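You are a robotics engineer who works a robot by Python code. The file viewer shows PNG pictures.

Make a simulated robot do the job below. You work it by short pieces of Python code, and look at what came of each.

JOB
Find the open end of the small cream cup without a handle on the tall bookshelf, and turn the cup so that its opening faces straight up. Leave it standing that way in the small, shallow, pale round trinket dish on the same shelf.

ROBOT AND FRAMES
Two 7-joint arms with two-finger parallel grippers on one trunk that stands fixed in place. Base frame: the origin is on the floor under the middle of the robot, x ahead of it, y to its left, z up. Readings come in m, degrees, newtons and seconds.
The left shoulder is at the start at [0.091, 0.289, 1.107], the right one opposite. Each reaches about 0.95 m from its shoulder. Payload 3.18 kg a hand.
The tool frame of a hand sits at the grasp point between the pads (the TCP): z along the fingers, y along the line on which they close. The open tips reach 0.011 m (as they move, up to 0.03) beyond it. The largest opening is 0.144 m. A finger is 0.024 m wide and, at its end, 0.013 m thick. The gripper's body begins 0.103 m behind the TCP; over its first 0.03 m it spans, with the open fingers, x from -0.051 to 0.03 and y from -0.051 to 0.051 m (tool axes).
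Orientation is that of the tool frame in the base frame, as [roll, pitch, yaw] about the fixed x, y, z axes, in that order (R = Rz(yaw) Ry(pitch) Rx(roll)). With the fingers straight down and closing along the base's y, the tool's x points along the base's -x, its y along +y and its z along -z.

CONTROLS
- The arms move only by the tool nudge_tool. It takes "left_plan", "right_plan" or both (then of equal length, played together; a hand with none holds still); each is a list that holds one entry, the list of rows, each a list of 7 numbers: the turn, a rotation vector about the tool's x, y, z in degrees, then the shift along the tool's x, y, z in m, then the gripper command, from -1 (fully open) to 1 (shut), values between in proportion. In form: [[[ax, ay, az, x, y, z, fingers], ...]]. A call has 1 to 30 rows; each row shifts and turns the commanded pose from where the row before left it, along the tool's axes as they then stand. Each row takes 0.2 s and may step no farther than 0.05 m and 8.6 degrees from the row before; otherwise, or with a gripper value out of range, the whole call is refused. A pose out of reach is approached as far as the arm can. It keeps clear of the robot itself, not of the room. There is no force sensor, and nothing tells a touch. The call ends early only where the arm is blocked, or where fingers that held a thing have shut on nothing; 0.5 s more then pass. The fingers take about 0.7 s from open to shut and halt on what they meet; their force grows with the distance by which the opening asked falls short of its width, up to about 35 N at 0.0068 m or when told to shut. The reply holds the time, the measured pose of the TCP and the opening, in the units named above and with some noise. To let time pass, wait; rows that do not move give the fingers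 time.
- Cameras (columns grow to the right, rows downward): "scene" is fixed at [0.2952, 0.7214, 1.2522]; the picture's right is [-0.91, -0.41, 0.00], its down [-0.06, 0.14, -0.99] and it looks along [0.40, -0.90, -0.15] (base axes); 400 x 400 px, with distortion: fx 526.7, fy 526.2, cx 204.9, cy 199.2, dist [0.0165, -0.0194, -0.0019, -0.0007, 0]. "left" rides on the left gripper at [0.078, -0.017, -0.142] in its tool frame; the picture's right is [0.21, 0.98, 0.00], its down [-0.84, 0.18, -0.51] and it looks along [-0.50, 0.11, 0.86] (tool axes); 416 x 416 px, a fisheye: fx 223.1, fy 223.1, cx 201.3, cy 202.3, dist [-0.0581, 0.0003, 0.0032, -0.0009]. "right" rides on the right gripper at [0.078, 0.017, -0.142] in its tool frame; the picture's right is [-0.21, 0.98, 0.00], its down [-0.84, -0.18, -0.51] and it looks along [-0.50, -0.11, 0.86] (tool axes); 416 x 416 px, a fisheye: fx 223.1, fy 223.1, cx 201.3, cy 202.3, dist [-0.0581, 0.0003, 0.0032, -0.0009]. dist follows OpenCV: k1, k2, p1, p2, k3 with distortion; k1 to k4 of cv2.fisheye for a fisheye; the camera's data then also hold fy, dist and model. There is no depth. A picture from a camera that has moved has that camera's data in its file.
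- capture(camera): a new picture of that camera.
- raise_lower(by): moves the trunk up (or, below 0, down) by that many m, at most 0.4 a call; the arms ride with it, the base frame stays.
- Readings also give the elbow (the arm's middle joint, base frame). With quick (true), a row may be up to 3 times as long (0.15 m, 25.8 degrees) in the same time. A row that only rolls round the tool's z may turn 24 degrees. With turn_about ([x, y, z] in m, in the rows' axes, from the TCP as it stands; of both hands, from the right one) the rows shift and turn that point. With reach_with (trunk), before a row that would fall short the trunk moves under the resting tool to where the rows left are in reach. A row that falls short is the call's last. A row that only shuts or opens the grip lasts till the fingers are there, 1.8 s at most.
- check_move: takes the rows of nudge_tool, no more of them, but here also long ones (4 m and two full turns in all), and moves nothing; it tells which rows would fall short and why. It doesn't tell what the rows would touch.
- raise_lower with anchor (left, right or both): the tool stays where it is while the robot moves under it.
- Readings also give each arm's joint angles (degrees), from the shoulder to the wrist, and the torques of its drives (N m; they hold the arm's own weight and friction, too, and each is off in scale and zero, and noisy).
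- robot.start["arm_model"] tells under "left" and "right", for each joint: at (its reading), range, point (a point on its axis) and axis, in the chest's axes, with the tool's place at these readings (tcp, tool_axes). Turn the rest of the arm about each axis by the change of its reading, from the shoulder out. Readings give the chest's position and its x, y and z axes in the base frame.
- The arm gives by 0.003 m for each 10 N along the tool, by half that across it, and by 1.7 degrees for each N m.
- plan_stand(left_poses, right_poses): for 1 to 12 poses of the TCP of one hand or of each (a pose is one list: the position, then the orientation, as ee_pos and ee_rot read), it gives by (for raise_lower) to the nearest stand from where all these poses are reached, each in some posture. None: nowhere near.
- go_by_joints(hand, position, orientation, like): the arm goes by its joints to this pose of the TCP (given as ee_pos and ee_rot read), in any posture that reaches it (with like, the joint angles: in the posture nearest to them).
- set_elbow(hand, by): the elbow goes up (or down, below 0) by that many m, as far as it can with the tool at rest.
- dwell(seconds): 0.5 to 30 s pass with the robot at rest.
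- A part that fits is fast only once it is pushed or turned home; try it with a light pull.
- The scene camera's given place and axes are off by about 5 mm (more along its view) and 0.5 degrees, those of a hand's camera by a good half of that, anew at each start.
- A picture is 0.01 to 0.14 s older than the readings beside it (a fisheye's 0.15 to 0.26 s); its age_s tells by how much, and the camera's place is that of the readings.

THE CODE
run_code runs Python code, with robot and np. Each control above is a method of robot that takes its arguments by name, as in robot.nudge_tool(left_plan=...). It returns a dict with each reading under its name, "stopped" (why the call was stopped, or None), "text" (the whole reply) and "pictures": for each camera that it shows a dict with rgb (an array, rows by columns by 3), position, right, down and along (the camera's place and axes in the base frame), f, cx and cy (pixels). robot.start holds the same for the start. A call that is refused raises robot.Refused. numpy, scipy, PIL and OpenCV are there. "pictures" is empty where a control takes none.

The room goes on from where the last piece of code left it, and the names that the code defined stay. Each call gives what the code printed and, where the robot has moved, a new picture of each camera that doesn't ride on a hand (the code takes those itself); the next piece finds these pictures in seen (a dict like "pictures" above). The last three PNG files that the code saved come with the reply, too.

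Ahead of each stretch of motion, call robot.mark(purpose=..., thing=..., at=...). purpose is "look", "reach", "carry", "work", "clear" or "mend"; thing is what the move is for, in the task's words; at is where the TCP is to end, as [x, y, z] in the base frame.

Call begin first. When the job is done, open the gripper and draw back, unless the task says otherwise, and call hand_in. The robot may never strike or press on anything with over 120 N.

Request:
begin()

```text
The code runs in /workdir/runs/start0.
time: 0.0
left_ee_pos: [0.3088, 0.1475, 1.2917]
left_ee_rot: [-179.9, 0.0, -179.9]
left_gripper_width: 0.1441
left_joint angles: [157.3, 29.9, -80.2, 97.8, -93.3, 149.8, -155.8]
left_joint torques: [11.6, -1.18, 5.07, -6.75, -0.09, -0.06, 0.13]
left_elbow: [0.2696, 0.4421, 1.3827]
right_ee_pos: [0.3225, -0.1165, 1.2578]
right_ee_rot: [179.9, -0.1, -179.9]
right_gripper_width: 0.1435
right_joint angles: [150.6, 26.4, -76.4, 100.8, -92.0, 142.6, -145.4]
right_joint torques: [14.32, -0.23, 4.88, -6.54, 0.03, -0.07, -0.11]
right_elbow: [0.3066, -0.4246, 1.3678]
trunk travel left (down, up): [-0.19, 0.18]
chest position: [0.0709, -0.0012, 1.1102]
chest axes: [[0.9806, -0.0004, -0.1959], [0.0004, 1.0, 0.0], [0.1959, -0.0001, 0.9806]]
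at 0 s; pictures: scene
```

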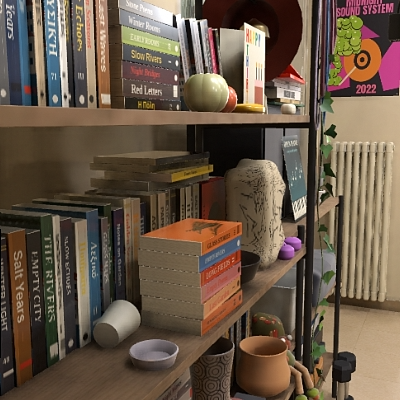

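```python
import cv2, json
from PIL import Image
print({k:v for k,v in robot.start.items() if k not in('pictures',)})
P={}
for c in ['scene','left','right']:
    r=robot.capture(camera=c); P[c]=r['pictures'][c]
    print(c,{k:v for k,v in P[c].items() if k!='rgb'})
    Image.fromarray(P[c]['rgb']).resize((1200,1200),Image.LANCZOS).save(f'{c}0.png')
```

```text
{'stopped': None, 'text': 'time: 0.0\nleft_ee_pos: [0.3088, 0.1475, 1.2917]\nleft_ee_rot: [-179.9, 0.0, -179.9]\nleft_gripper_width: 0.1441\nleft_joint angles: [157.3, 29.9, -80.2, 97.8, -93.3, 149.8, -155.8]\nleft_joint torques: [11.6, -1.18, 5.07, -6.75, -0.09, -0.06, 0.13]\nleft_elbow: [0.2696, 0.4421, 1.3827]\nright_ee_pos: [0.3225, -0.1165, 1.2578]\nright_ee_rot: [179.9, -0.1, -179.9]\nright_gripper_width: 0.1435\nright_joint angles: [150.6, 26.4, -76.4, 100.8, -92.0, 142.6, -145.4]\nright_joint torques: [14.32, -0.23, 4.88, -6.54, 0.03, -0.07, -0.11]\nright_elbow: [0.3066, -0.4246, 1.3678]\ntrunk travel left (down, up): [-0.19, 0.18]\nchest position: [0.0709, -0.0012, 1.1102]\nchest axes: [[0.9806, -0.0004, -0.1959], [0.0004, 1.0, 0.0], [0.1959, -0.0001, 0.9806]]', 'time': 0.0, 'left_ee_pos': [0.3088, 0.1475, 1.2917], 'left_ee_rot': [-179.9, 0.0, -179.9], 'left_gripper_width': 0.1441, 'left_joint angles': [157.3, 29.9, -80.2, 97.8, -93.3, 149.8, -155.8], 'left_joint torques': [11.6, -1.18, 5.07, -6.75, -0.09, -0.06, 0.13], 'left_elbow': [0.2696, 0.4421, 1.3827], 'right_ee_pos': [0.3225, -0.1165, 1.2578], 'right_ee_rot': [179.9, -0.1, -179.9], 'right_gripper_width': 0.1435, 'right_joint angles': [150.6, 26.4, -76.4, 100.8, -92.0, 142.6, -145.4], 'right_joint torques': [14.32, -0.23, 4.88, -6.54, 0.03, -0.07, -0.11], 'right_elbow': [0.3066, -0.4246, 1.3678], 'trunk travel left (down, up)': [-0.19, 0.18], 'chest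 position': [0.0709, -0.0012, 1.1102], 'chest axes': [[0.9806, -0.0004, -0.1959], [0.0004, 1.0, 0.0], [0.1959, -0.0001, 0.9806]], 'arm_model': {'left': {'at': [157.29, 29.87, -80.24, 97.8, -93.32, 149.85, -155.81], 'range': [[-66.0, 170.0], [-23.0, 147.0], [-147.0, 147.0], [2.0, 144.0], [-164.0, 164.0], [-164.0, 164.0], [-172.0, 172.0]], 'point': [[0.02, 0.2156, 0.0], [0.02, 0.2886, 0.0], [0.0566, 0.343, 0.0874], [0.1429, 0.4431, 0.3074], [0.1521, 0.3566, 0.3779], [0.1492, 0.1477, 0.4704], [0.1599, 0.1476, 0.4165]], 'axis': [[0.0, -1.0, 0.0], [-0.9225, 0.0, 0.3861], [-0.3348, -0.498, -0.7999], [0.9417, -0.1471, -0.3026], [0.0127, 0.9143, -0.4048], [0.2497, 0.7909, 0.5586], [-0.1955, 0.0014, 0.9807]], 'slides': [False, False, False, False, False, False, False], 'tcp': [0.1982, 0.1474, 0.2242], 'tool_axes': [[-0.9807, -0.0009, -0.1955], [-0.0006, 1.0, -0.0016], [0.1955, -0.0014, -0.9807]]}, 'right': {'at': [150.56, 26.43, -76.37, 100.8, -92.04, 142.6, -145.39], 'range': [[-66.0, 170.0], [-23.0, 147.0], [-147.0, 147.0], [2.0, 144.0], [-164.0, 164.0], [-164.0, 164.0], [-172.0, 172.0]], 'point': [[0.02, -0.2156, 0.0], [0.02, -0.2886, 0.0], [0.0681, -0.3372, 0.0852], [0.1804, -0.4234, 0.2993], [0.1859, -0.3311, 0.3624], [0.1687, -0.1167, 0.4396], [0.1794, -0.1167, 0.3856]], 'axis': [[0.0, -1.0, 0.0], [0.8709, 0.0, -0.4915], [0.4401, -0.4452, 0.7798], [-0.8979, -0.2111, 0.3862], [-0.0753, 0.9382, 0.3377], [-0.3853, 0.713, -0.5858], [0.1941, 0.0004, -0.981]], 'slides': [False, False, False, False, False, False, False], 'tcp': [0.2174, -0.1166, 0.1933], 'tool_axes': [[-0.981, 0.0002, -0.1941], [0.0001, 1.0, 0.0004], [0.1941, 0.0004, -0.981]]}}}
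scene {'position': array([0.2952, 0.7214, 1.2522]), 'right': array([-0.914 , -0.4058,  0.    ]), 'down': array([-0.0615,  0.1384, -0.9885]), 'along': array([ 0.4011, -0.9034, -0.1515]), 'f': 526.7, 'cx': 204.9, 'cy': 199.2, 'fy': 526.2, 'dist': array([ 0.0165, -0.0194, -0.0019, -0.0007,  0.    ]), 'model': 'radial', 'age_s': 0.029}
left {'position': array([0.2314, 0.1312, 1.4312]), 'right': array([-0.2085,  0.978 , -0.0022]), 'down': array([0.8436, 0.1811, 0.5056]), 'along': array([ 0.4949,  0.1035, -0.8628]), 'f': 223.1, 'cx': 201.3, 'cy': 202.3, 'fy': 223.1, 'dist': array([-0.0581,  0.0003,  0.0032, -0.0009]), 'model': 'fisheye', 'age_s': 0.183}
right {'position': array([ 0.2452, -0.0983,  1.4   ]), 'right': array([2.094e-01, 9.779e-01, 5.000e-04]), 'down': array([ 0.8443, -0.1811,  0.5043]), 'along': array([ 0.4932, -0.1052, -0.8635]), 'f': 223.1, 'cx': 201.3, 'cy': 202.3, 'fy': 223.1, 'dist': array([-0.0581,  0.0003,  0.0032, -0.0009]), 'model': 'fisheye', 'age_s': 0.211}
at 0 s; pictures: scene0.png, left0.png, right0.png
```

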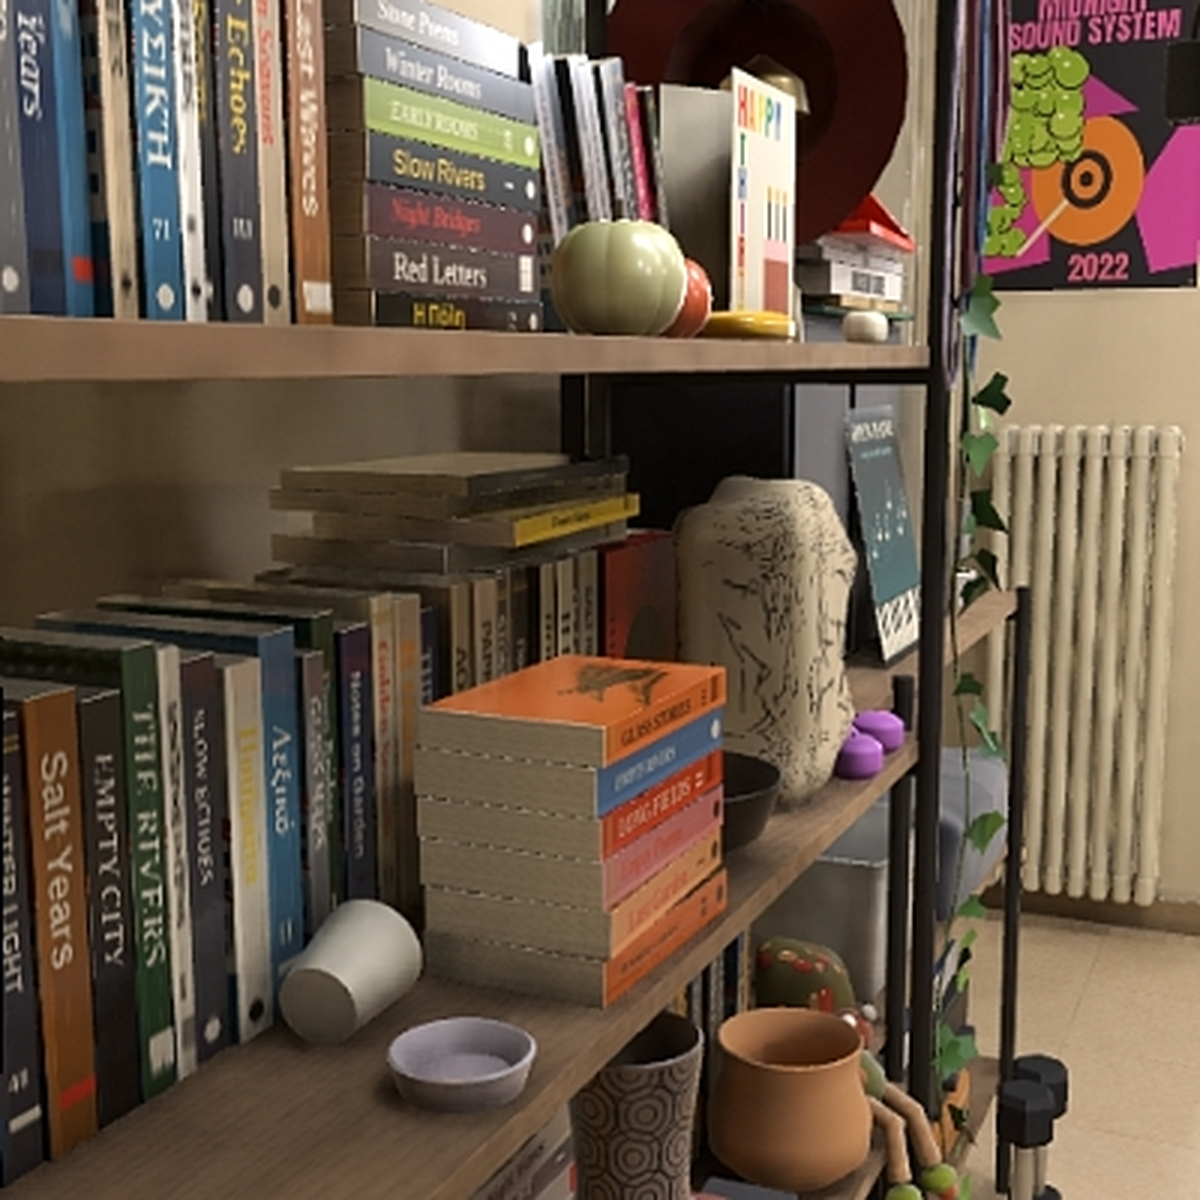

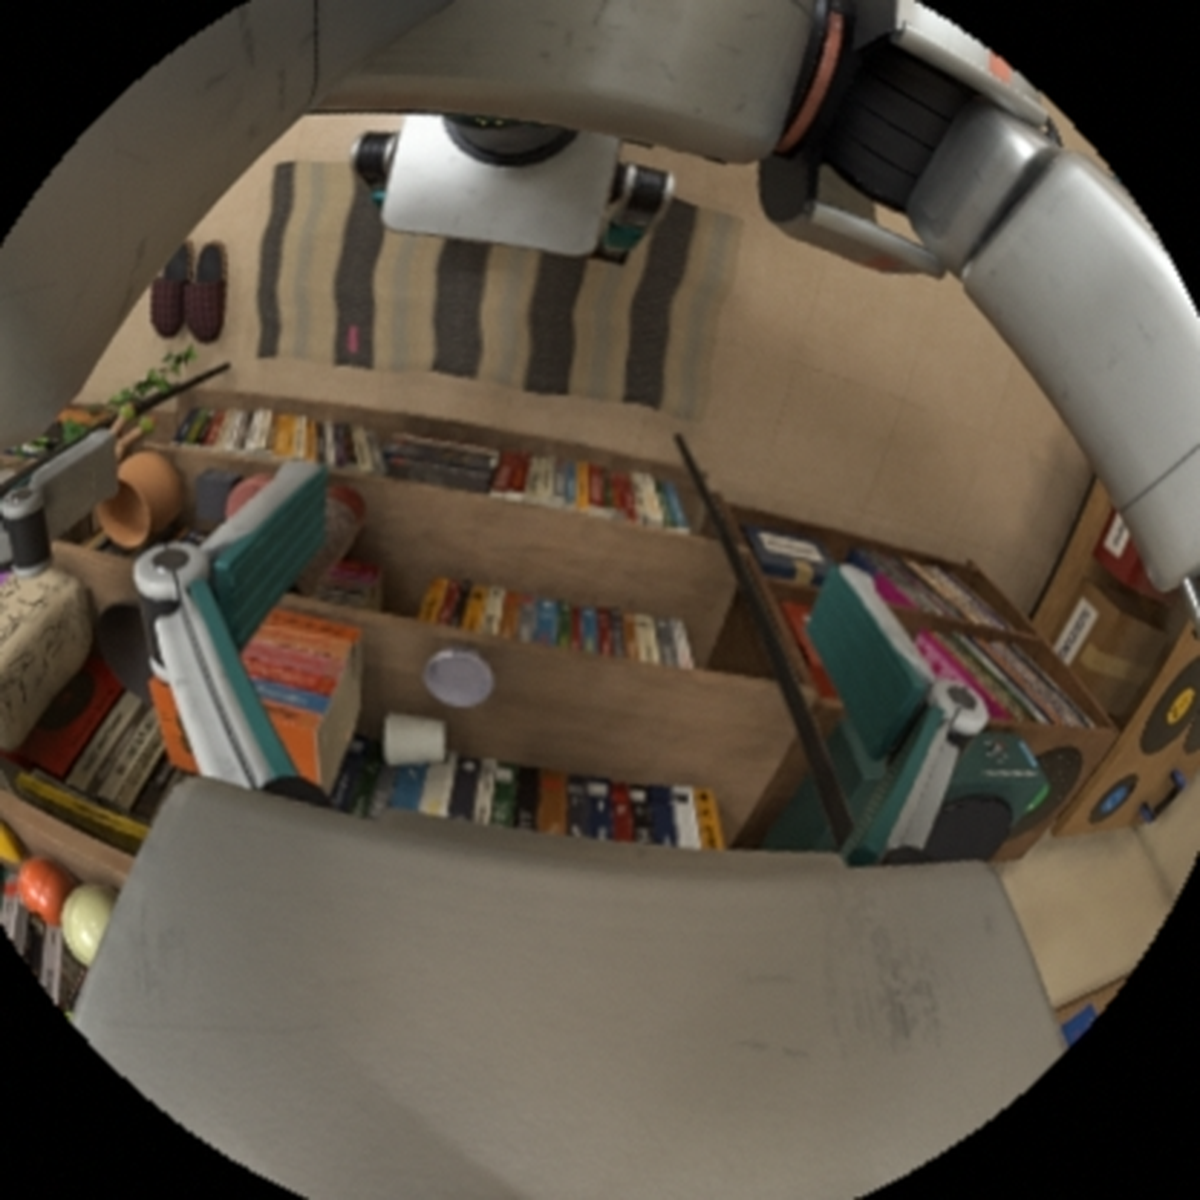

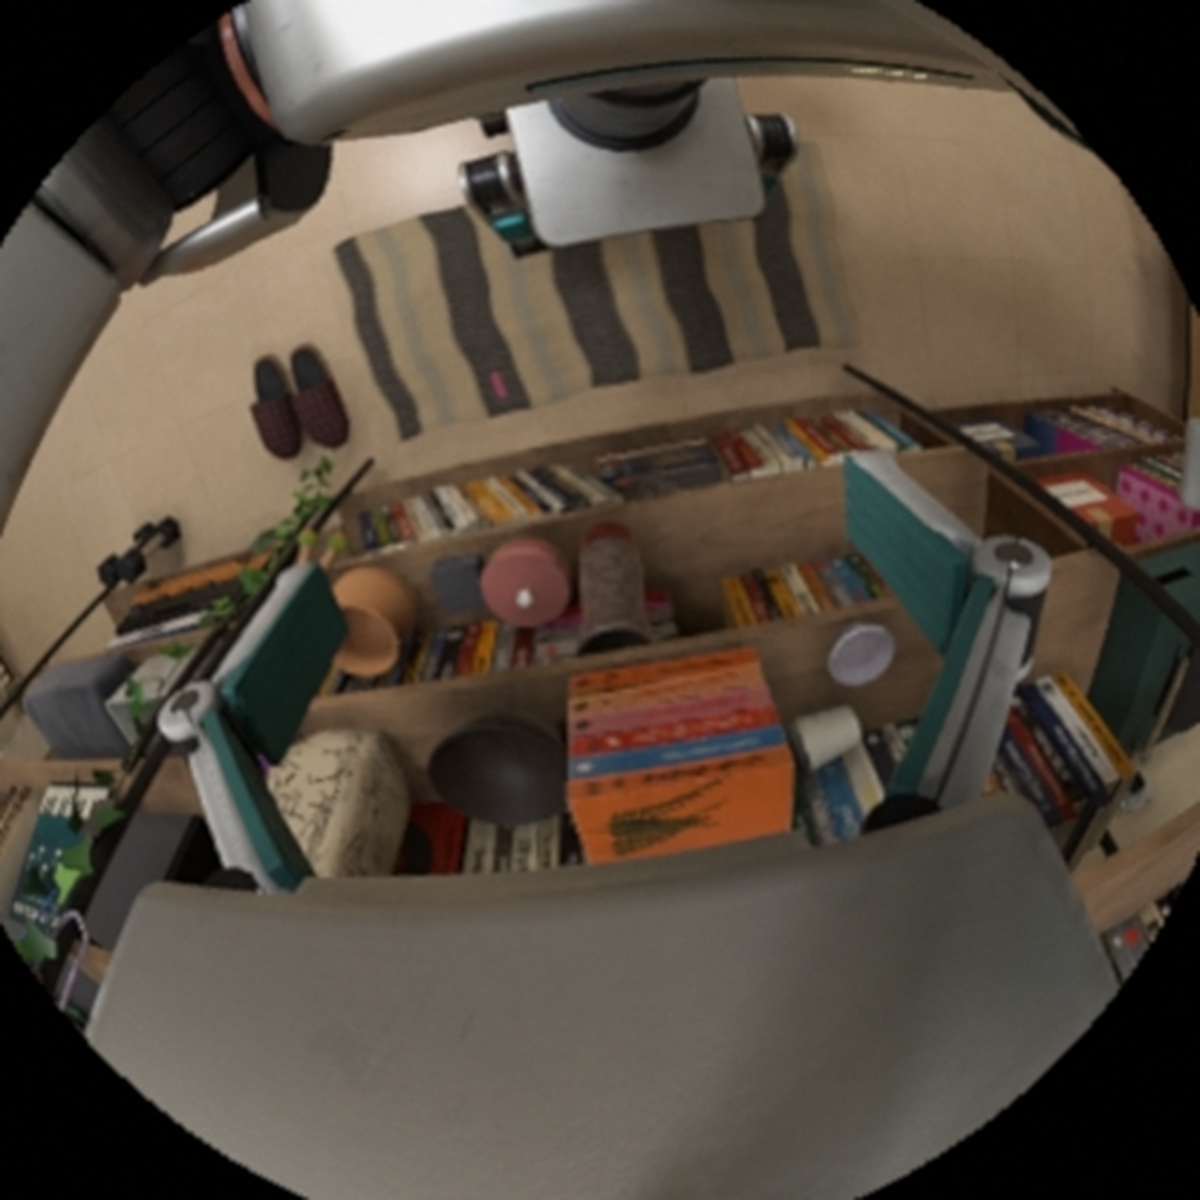

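```python
from scipy.spatial.transform import Rotation as Rot
from scipy.optimize import least_squares
def Kof(p): return np.array([[p['f'],0,p['cx']],[0,p.get('fy',p['f']),p['cy']],[0,0,1.]])
def Rc(p):
    M=np.array([p['right'],p['down'],p['along']],float).T
    u,s,vt=np.linalg.svd(M); return u@vt
def ray(p,uv):
    pts=np.array(uv,float).reshape(-1,1,2)
    if p['model']=='fisheye': n=cv2.fisheye.undistortPoints(pts,Kof(p),np.array(p['dist'],float))
    else: n=cv2.undistortPoints(pts,Kof(p),np.array(p['dist'],float))
    n=n.reshape(-1,2); d=np.c_[n,np.ones(len(n))]@Rc(p).T
    d/=np.linalg.norm(d,axis=1)[:,None]
    return d if len(d)>1 else d[0]
def proj(p,X):
    X=np.array(X,float).reshape(-1,3); Xc=(X-np.array(p['position']))@Rc(p)
    if p['model']=='fisheye':
        r=np.hypot(Xc[:,0],Xc[:,1]); th=np.arctan2(r,Xc[:,2]); k=p['dist']
        td=th*(1+k[0]*th**2+k[1]*th**4+k[2]*th**6+k[3]*th**8)
        return np.c_[p['f']*td*Xc[:,0]/r+p['cx'],p['fy']*td*Xc[:,1]/r+p['cy']]
    uv,_=cv2.projectPoints(Xc,np.zeros(3),np.zeros(3),Kof(p),np.array(p['dist'],float)); return uv.reshape(-1,2)
def tri(obs):
    A=np.zeros((3,3));b=np.zeros(3)
    for p,uv in obs:
        d=ray(p,uv);M=np.eye(3)-np.outer(d,d);A+=M;b+=M@np.array(p['position'])
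    X=np.linalg.solve(A,b)
    return X,[np.round(proj(p,X)[0]-uv,1) for p,uv in obs]
def onz(p,uv,z):
    d=ray(p,uv);o=np.array(p['position']);return o+d*(z-o[2])/d[2]
def crop(p,x0,y0,x1,y1,s,name,pts=None,grid=10):
    im=p['rgb'][y0:y1,x0:x1]
    im=cv2.resize(im,None,fx=s,fy=s,interpolation=cv2.INTER_CUBIC).copy()
    if grid:
        for x in range((x0//grid+1)*grid,x1,grid):
            X=int((x-x0+.5)*s);cv2.line(im,(X,0),(X,8),(255,255,0),1);cv2.putText(im,str(x),(X-12,22),0,0.4,(255,255,0),1)
        for y in range((y0//grid+1)*grid,y1,grid):
            Y=int((y-y0+.5)*s);cv2.line(im,(0,Y),(8,Y),(255,255,0),1);cv2.putText(im,str(y),(10,Y+4),0,0.4,(255,255,0),1)
    if pts is not None:
        for u,v in pts:
            cv2.circle(im,(int(round((u-x0+.5)*s)),int(round((v-y0+.5)*s))),1,(255,0,0),-1)
    Image.fromarray(im).save(name)
def avgcap(c,n=6):
    ps=[robot.capture(camera=c)['pictures'][c] for i in range(n)]
    p=dict(ps[-1]); p['rgb']=np.mean([q['rgb'].astype(float) for q in ps],0).round().astype(np.uint8)
    for k in ['position','right','down','along']: p[k]=np.mean([q[k] for q in ps],0)
    return p
for c in P: P[c]=avgcap(c)
crop(P['scene'],80,280,200,400,9,'a.png')
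crop(P['left'],110,205,190,285,13,'b.png')
crop(P['right'],255,200,335,280,13,'c.png')
```

```text
at 0 s; pictures: a.png, b.png, c.png
```

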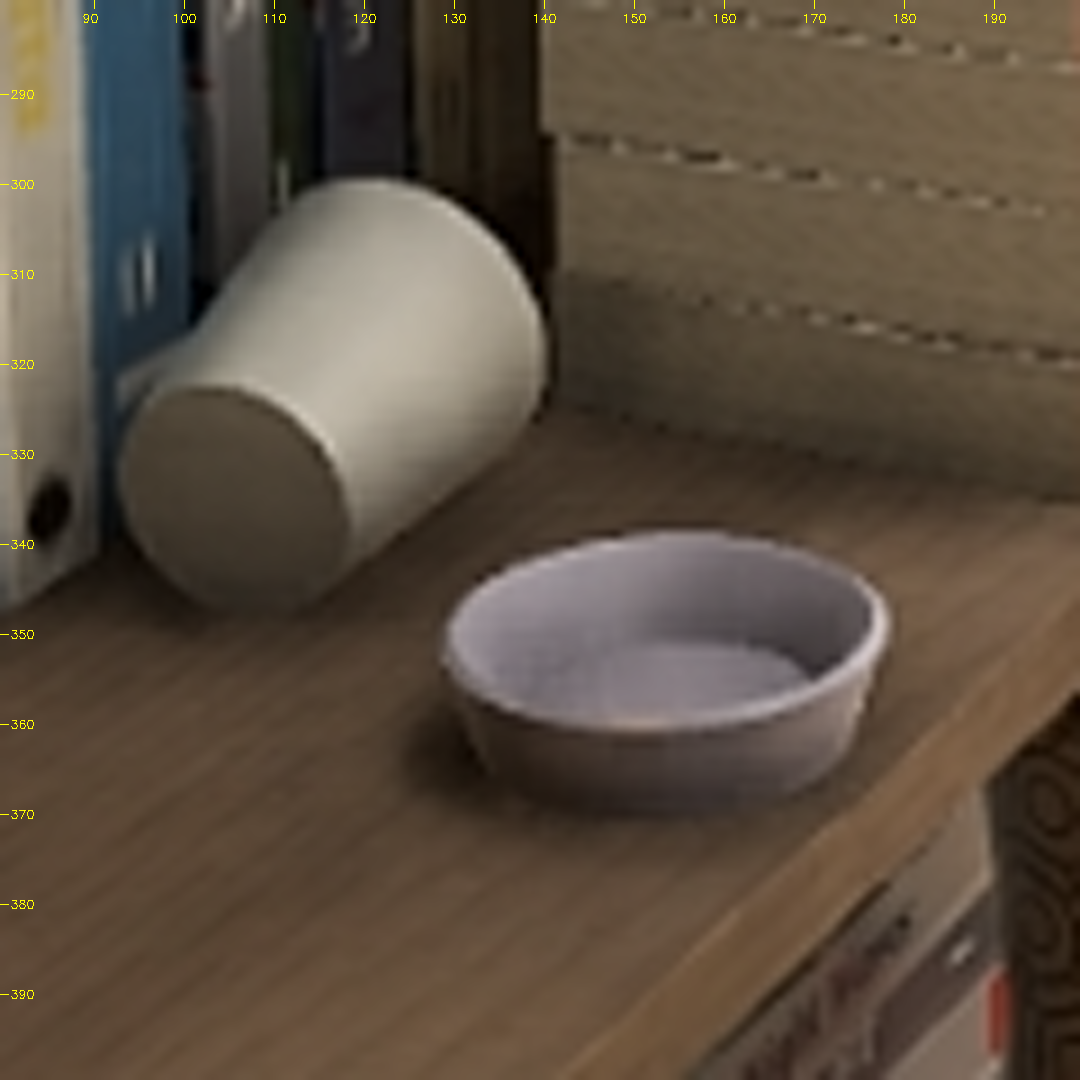

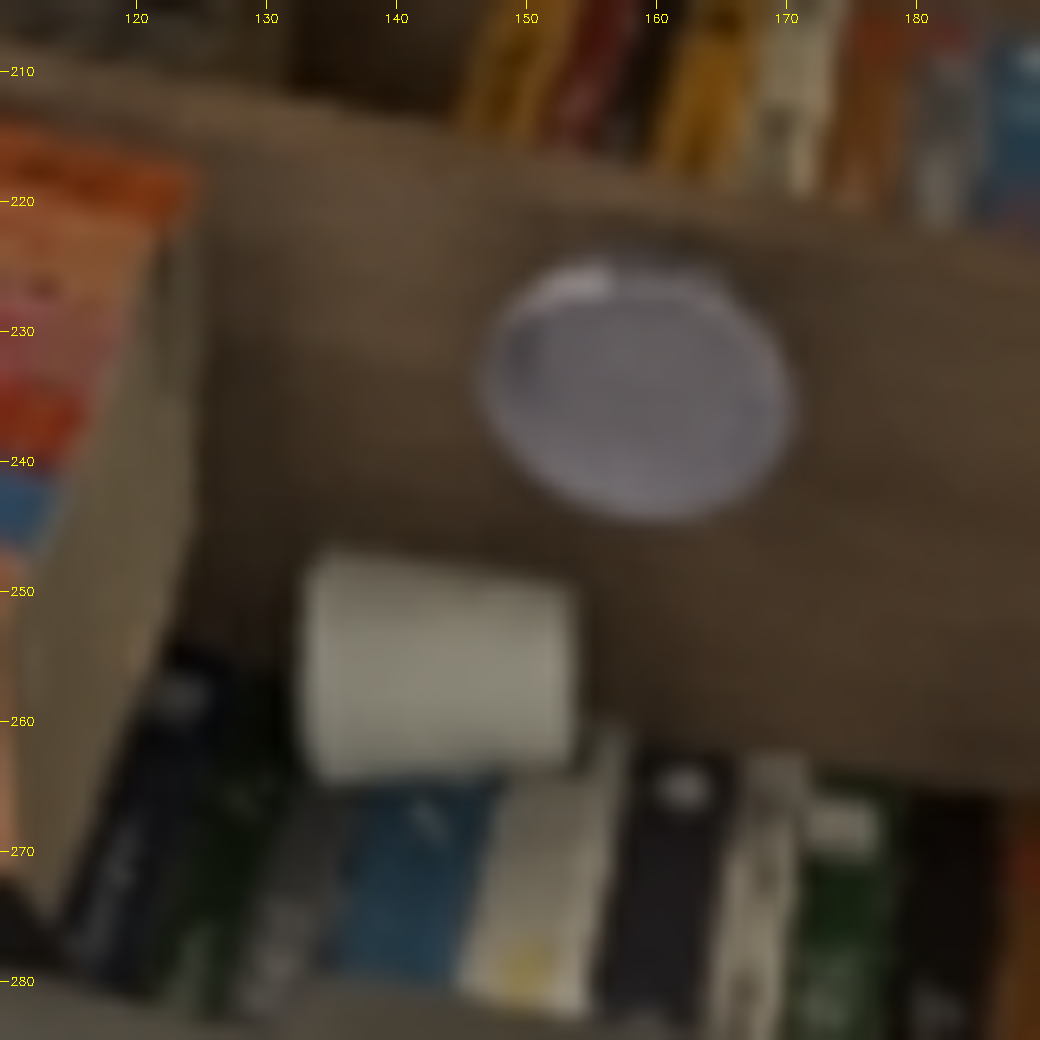

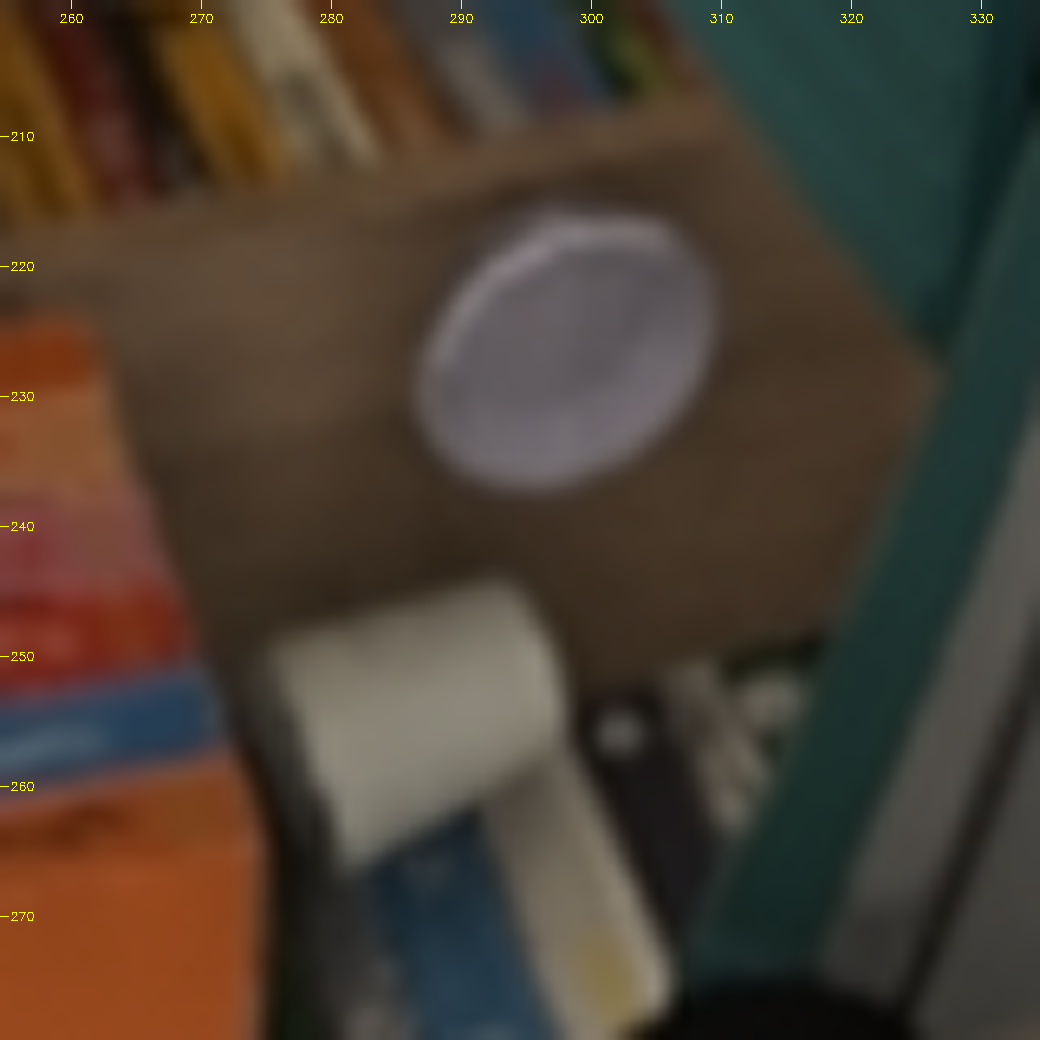

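```python
S,L,Rr=P['scene'],P['left'],P['right']
print('dish',tri([(S,(153.6,349.2)),(L,(158.5,235.1)),(Rr,(298,227))]))
print('cup',tri([(S,(116,324)),(L,(143,256)),(Rr,(286,254))]))
print('stack bottom front corner',tri([(S,(201.5,335)),(L,(125,217.5)),(Rr,(261.5,223.5))]))
print('stack top front corner',tri([(S,(200.5,241.5)),(L,(110,253)),(Rr,(274,264.5))]))
def crop2(p,x0,y0,x1,y1,s,name,gam=0.6,**k):
    q=dict(p);q['rgb']=(255*(p['rgb']/255.)**gam).astype(np.uint8);crop(q,x0,y0,x1,y1,s,name,**k)
crop2(S,0,180,260,400,4,'a.png',grid=20)
crop2(L,40,170,300,330,5,'b.png',grid=20)
crop2(Rr,180,190,330,310,8,'c.png')
```

```text
dish (array([0.65451644, 0.09556159, 0.92599677]), [array([-0.4, -1.9]), array([ 1.3, -0.5]), array([-1. ,  0.2])])
cup (array([0.74395542, 0.05615512, 0.93599303]), [array([-0.3, -2.4]), array([ 1.8, -0.6]), array([-1.4,  0.2])])
stack bottom front corner (array([ 0.62687169, -0.0119742 ,  0.91020641]), [array([-0.1, -1.6]), array([ 1.6, -0.3]), array([-1.3,  0.2])])
stack top front corner (array([ 0.62997652, -0.01266601,  1.06362512]), [array([-0.8, -1.4]), array([ 0.4, -0. ]), array([-0.6, -0.8])])
at 0 s; pictures: a.png, b.png, c.png
```

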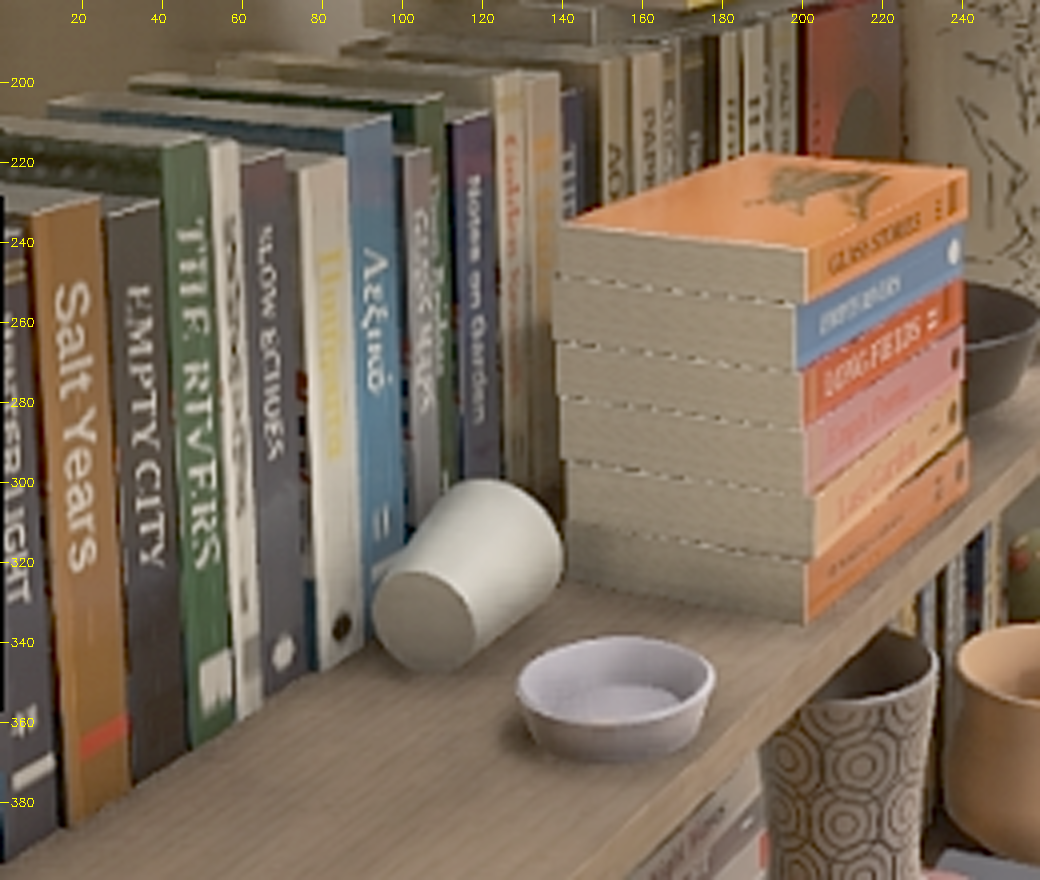

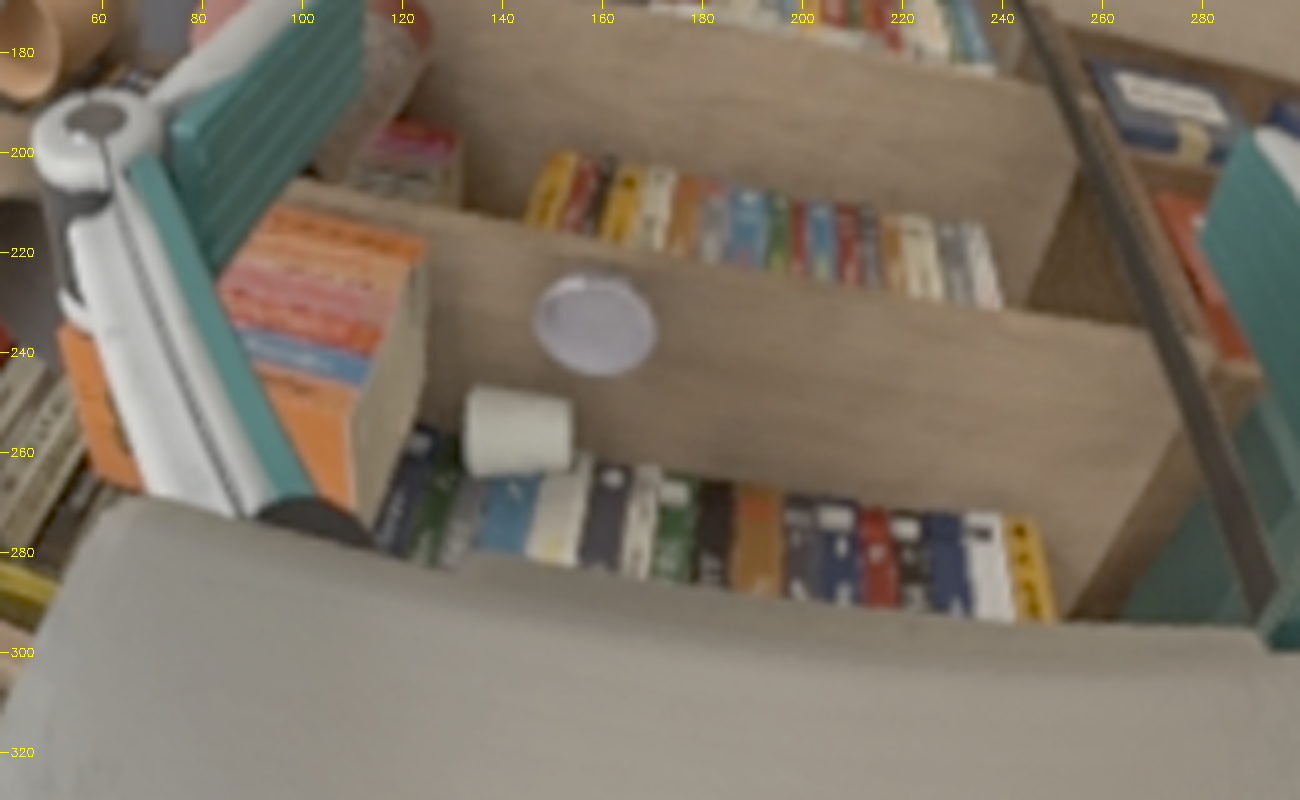

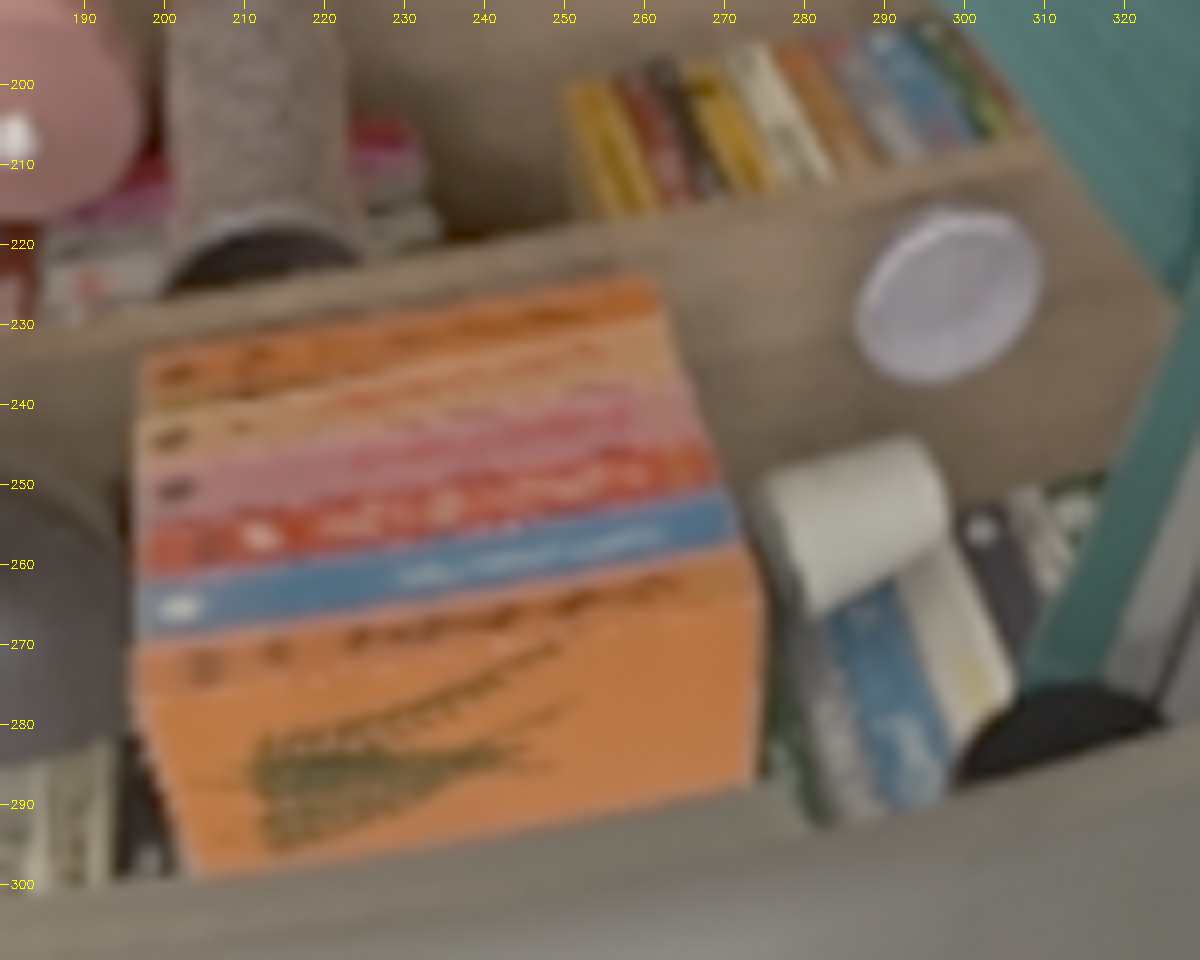

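```python
def px(pts,x0,y0,s): return np.array(pts,float)/s+[x0-.5,y0-.5]
cupS=px([(120,465),(135,415),(200,330),(240,262),(290,207),(330,185),(375,178),(430,190),(490,235),(530,290),(548,350),(538,410),(500,452),(430,510),(360,565),(310,602),(255,613),(195,595),(145,545)],80,280,9)
baseS=px([(120,465),(135,415),(170,390),(215,385),(275,402),(325,450),(352,520),(340,575),(310,602),(255,613),(195,595),(145,545)],80,280,9)
cupL=px([(325,550),(400,558),(500,574),(565,588),(577,660),(573,750),(500,772),(400,780),(330,782),(303,740),(299,670),(305,590)],110,205,13)
cupR=px([(280,635),(380,608),(490,580),(530,603),(558,670),(563,735),(480,800),(400,845),(350,868)],255,200,13)
dishS=px([(444,645),(470,595),(540,556),(620,535),(700,530),(790,545),(860,580),(890,625),(865,675),(790,712),(700,730),(620,732),(530,717),(470,688)],80,280,9)
dishL=px([(480,380),(500,450),(570,503),(660,522),(750,490),(795,410),(770,335),(700,283),(590,268),(515,305)],110,205,13)
dishR=px([(415,390),(445,462),(530,492),(630,460),(700,380),(716,310),(680,235),(580,215),(490,262),(440,320)],255,200,13)
dishbS=px([(490,765),(550,797),(650,814),(750,803),(820,775)],80,280,9)
def circ(c,a,r,n=90):
    a=np.array(a,float);a/=np.linalg.norm(a);u=np.cross(a,[1,0,0.01]);u/=np.linalg.norm(u);v=np.cross(a,u)
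    t=np.linspace(0,2*np.pi,n,endpoint=False);return np.array(c)+r*(np.outer(np.cos(t),u)+np.outer(np.sin(t),v))
from scipy.spatial import ConvexHull
def hd(uv,pts):
    h=ConvexHull(uv);return (pts@h.equations[:,:2].T+h.equations[:,2]).max(1)
def adj(p,d):
    q=dict(p);Rm=Rot.from_rotvec(d[3:]).as_matrix()
    q['position']=np.array(p['position'])+d[:3]
    for k in['right','down','along']:q[k]=Rm@np.array(p[k])
    return q
def cupgeo(x):
    zs,cx,cy,yaw,h,r0,r1=x[:7]
    t=np.arctan2(r1-r0,h);a=np.array([np.sin(yaw)*np.cos(t),-np.cos(yaw)*np.cos(t),np.sin(t)])
    c=np.array([cx,cy,zs+(r0+r1)/2*np.cos(t)])
    return c,a,circ(c-a*h/2,a,r0),circ(c+a*h/2,a,r1)
pairs=[((201.5,335),(125,217.5),(261.5,223.5)),((200.5,241.5),(109,253),(274,264.5)),((70.3,343),(162,265),(302.2,256)),((53,349),(174.3,267.8),(313.3,254))]
def res(x):
    c,a,B,T=cupgeo(x);dx,dy,dh,dr,db=x[7:12]
    cams=[adj(p,x[12+6*i:18+6*i]) for i,p in enumerate([S,L,Rr])]
    r=[]
    D=circ([dx,dy,x[0]+dh],[0,0,1],dr);DB=circ([dx,dy,x[0]],[0,0,1],db)
    for p,cp,dp in zip(cams,[cupS,cupL,cupR],[dishS,dishL,dishR]):
        r+=[hd(proj(p,np.r_[B,T]),cp)/.4,hd(proj(p,D),dp)/.4]
    r+=[hd(proj(cams[0],B),baseS)/.4,hd(proj(cams[0],DB),dishbS)/.5]
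    for pr in pairs:
        obs=list(zip(cams,pr));X,_=tri(obs)
        r+=[np.concatenate([proj(p,X)[0]-uv for p,uv in obs])/.7]
    sig=np.array([.005]*3+[.009]*3+([.003]*3+[.005]*3)*2)
    r+=[x[12:]/sig]
    return np.concatenate(r)
x0=np.r_[.908,.744,.056,0,.065,.02,.027,.654,.095,.018,.036,.03,np.zeros(18)]
f=least_squares(res,x0,x_scale=.01);xf=f.x
print(np.round(xf,4),f.cost);print(np.round(np.sqrt(np.diag(np.linalg.inv(f.jac.T@f.jac)))[:12],4))
cams=[adj(p,xf[12+6*i:18+6*i]) for i,p in enumerate([S,L,Rr])]
c,a,B,T=cupgeo(xf);print(c,a,B.mean(0),T.mean(0))
for pr in pairs: print(tri(list(zip(cams,pr))))
zs=xf[0]
for n,uv in dict(salt1=(16,386),salt2=(32,377),empty=(46,367),rivers=(58,360),w=(65,356),slow=(75,349),white1=(79.5,347),white2=(90.5,341),stackback=(141.5,324.5),edge1=(143,398),edge2=(199,346.5)).items(): print(n,onz(cams[0],uv,zs).round(4))
D=circ([xf[7],xf[8],zs+xf[9]],[0,0,1],xf[10])
crop2(S,80,280,200,400,9,'a.png',pts=proj(cams[0],np.r_[B,T,D]))
crop2(L,110,205,190,285,10,'b.png',pts=proj(cams[1],np.r_[B,T,D]))
crop2(Rr,255,200,335,280,10,'c.png',pts=proj(cams[2],np.r_[B,T,D]))
```

```text
[ 9.154e-01  7.383e-01  5.520e-02  1.077e-01  6.230e-02  2.170e-02
  2.950e-02  6.479e-01  9.300e-02  1.720e-02  3.640e-02  2.950e-02
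 -3.100e-03  1.800e-03  7.000e-03 -4.400e-03 -6.000e-04 -5.500e-03
 -9.000e-04 -6.000e-04 -1.000e-04  1.700e-03  3.600e-03  1.900e-03
  2.000e-03 -0.000e+00 -2.400e-03 -2.800e-03  2.000e-03 -3.600e-03] 24.152545042375102
[0.0052 0.0056 0.0031 0.009  0.0008 0.0003 0.0003 0.0048 0.0029 0.0006
 0.0004 0.0008]
[0.73834701 0.05521741 0.94077168] [ 0.10669156 -0.98653777  0.123936  ] [0.73502323 0.08595115 0.93691068] [0.74167079 0.02448366 0.94463267]
(array([ 0.61953548, -0.01315829,  0.918031  ]), [array([0.1, 0. ]), array([0.1, 0.1]), array([-0.1, -0. ])])
(array([ 0.6222493 , -0.01471536,  1.07043743]), [array([-0. ,  0.7]), array([-0.8,  0.4]), array([ 0.6, -0.4])])
(array([0.77687885, 0.1166012 , 0.92900628]), [array([ 0.2, -0. ]), array([0.1, 0.2]), array([-0.1, -0.1])])
(array([0.77525779, 0.15659061, 0.93492844]), [array([0.5, 0.9]), array([-0.3,  0.5]), array([ 0.2, -0.1])])
salt1 [0.7766 0.23   0.9154]
salt2 [0.7746 0.2024 0.9154]
empty [0.777  0.1715 0.9154]
rivers [0.7759 0.1471 0.9154]
w [0.7751 0.1323 0.9154]
slow [0.7767 0.1067 0.9154]
white1 [0.7748 0.0981 0.9154]
white2 [0.7727 0.0729 0.9154]
stackback [ 0.7339 -0.0184  0.9154]
edge1 [0.6095 0.1897 0.9154]
edge2 [0.6078 0.0229 0.9154]
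at 0 s; pictures: a.png, b.png, c.png
```

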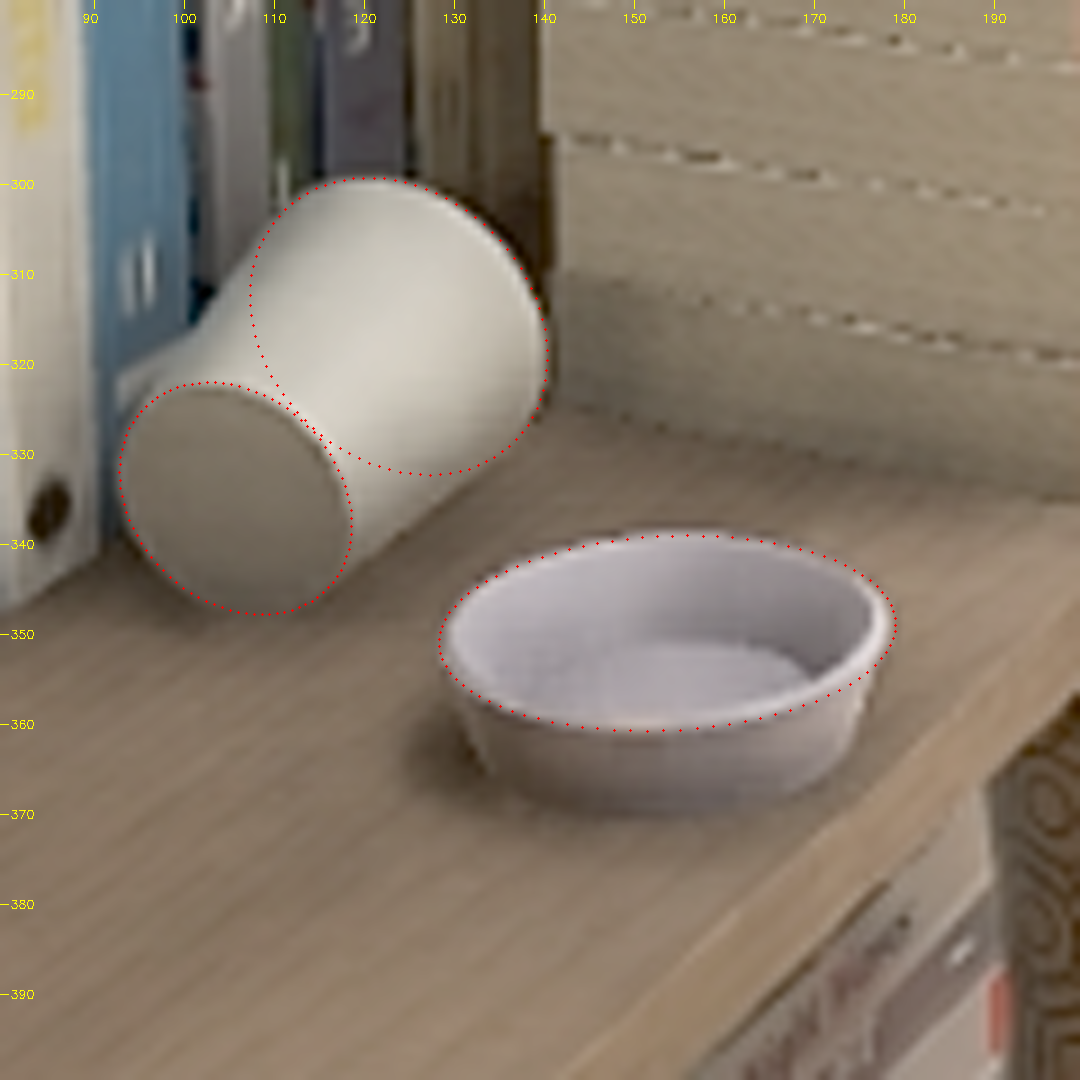

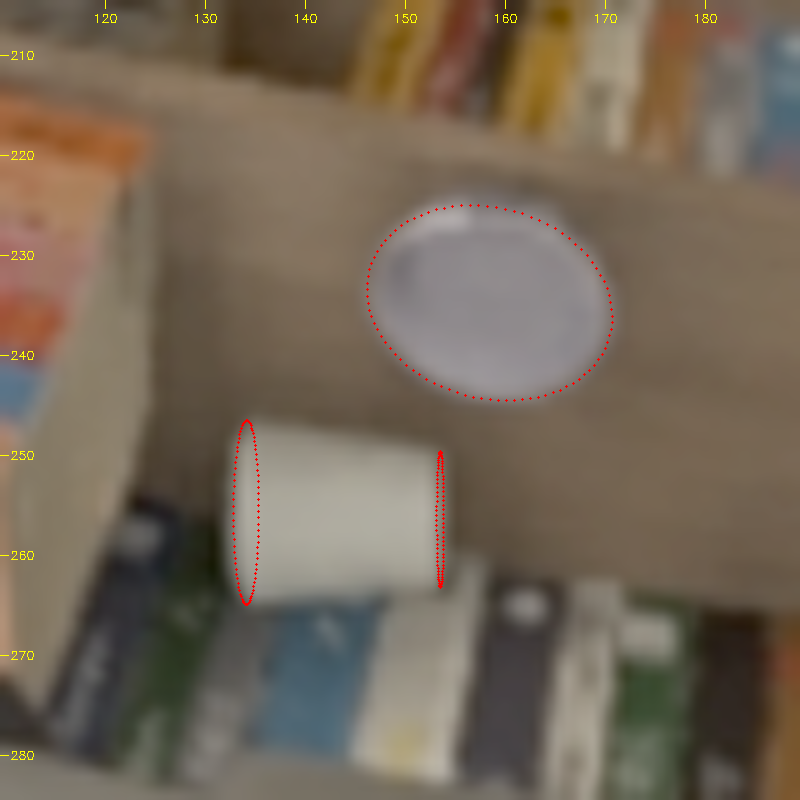

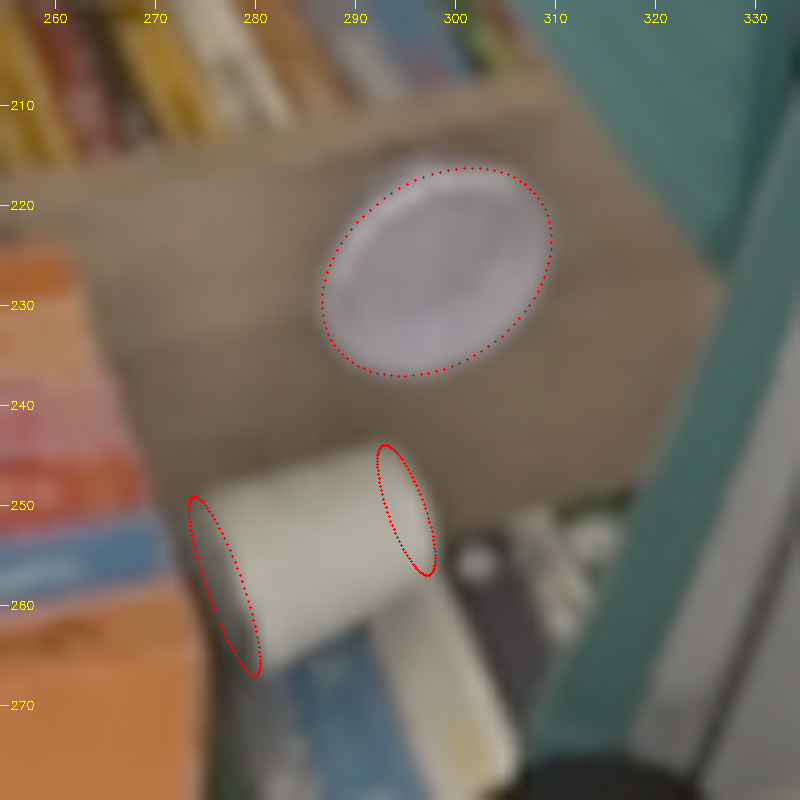

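```python
def pose(r,h='left'): return np.array(r[h+'_ee_pos']),Rot.from_euler('xyz',r[h+'_ee_rot'],degrees=True).as_matrix()
st=robot.start
def intool(p,r,h='left'):
    t,Rm=pose(r,h);q=dict(p);q['position']=Rm.T@(p['position']-t)
    for k in['right','down','along']:q[k]=Rm.T@p[k]
    return q
Lt=intool(L,st);print(Lt['position'],Lt['along'])
def onplane(p,uv,ax,val):
    d=ray(p,uv);o=np.array(p['position']);return o+d*(val-o[ax])/d[ax]
pts=[[x,y,z] for x in(-.012,.012) for y in(-.072,.072) for z in(.011,0,-.01,-.02,-.03,-.04)]
crop2(L,30,140,150,290,8,'a.png',pts=proj(Lt,pts))
crop2(L,260,180,380,310,8,'b.png',pts=proj(Lt,pts))
crop2(L,0,130,70,220,10,'c.png')
# upper shelf front edge, book tops
for uv in [(0,105),(0,127),(150,110),(150,124),(305,115),(305,122)]: print(uv,onplane(cams[0],uv,0,.609).round(3))
for uv in [(92,209),(80,220),(45,215),(105,205),(130,198),(20,231)]: print(uv,onplane(cams[0],uv,0,.776).round(3))
print('post',onz(cams[1],(272,236),zs),onz(cams[2],(379,190),zs))
```

```text
[ 0.07742833 -0.01640834 -0.13947157] [-0.49507989  0.10414179  0.86261955]
(0, 105) [0.609 0.401 1.271]
(0, 127) [0.609 0.402 1.254]
(150, 110) [0.609 0.163 1.272]
(150, 124) [0.609 0.163 1.255]
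(305, 115) [ 0.609 -0.648  1.274]
(305, 122) [ 0.609 -0.651  1.256]
(92, 209) [0.776 0.054 1.123]
(80, 220) [0.776 0.085 1.111]
(45, 215) [0.776 0.161 1.131]
(105, 205) [0.776 0.019 1.124]
(130, 198) [ 0.776 -0.058  1.126]
(20, 231) [0.776 0.209 1.118]
post [0.59586065 0.43336927 0.91539147] [0.59872371 0.419565   0.91539147]
at 0 s; pictures: a.png, b.png, c.png
```

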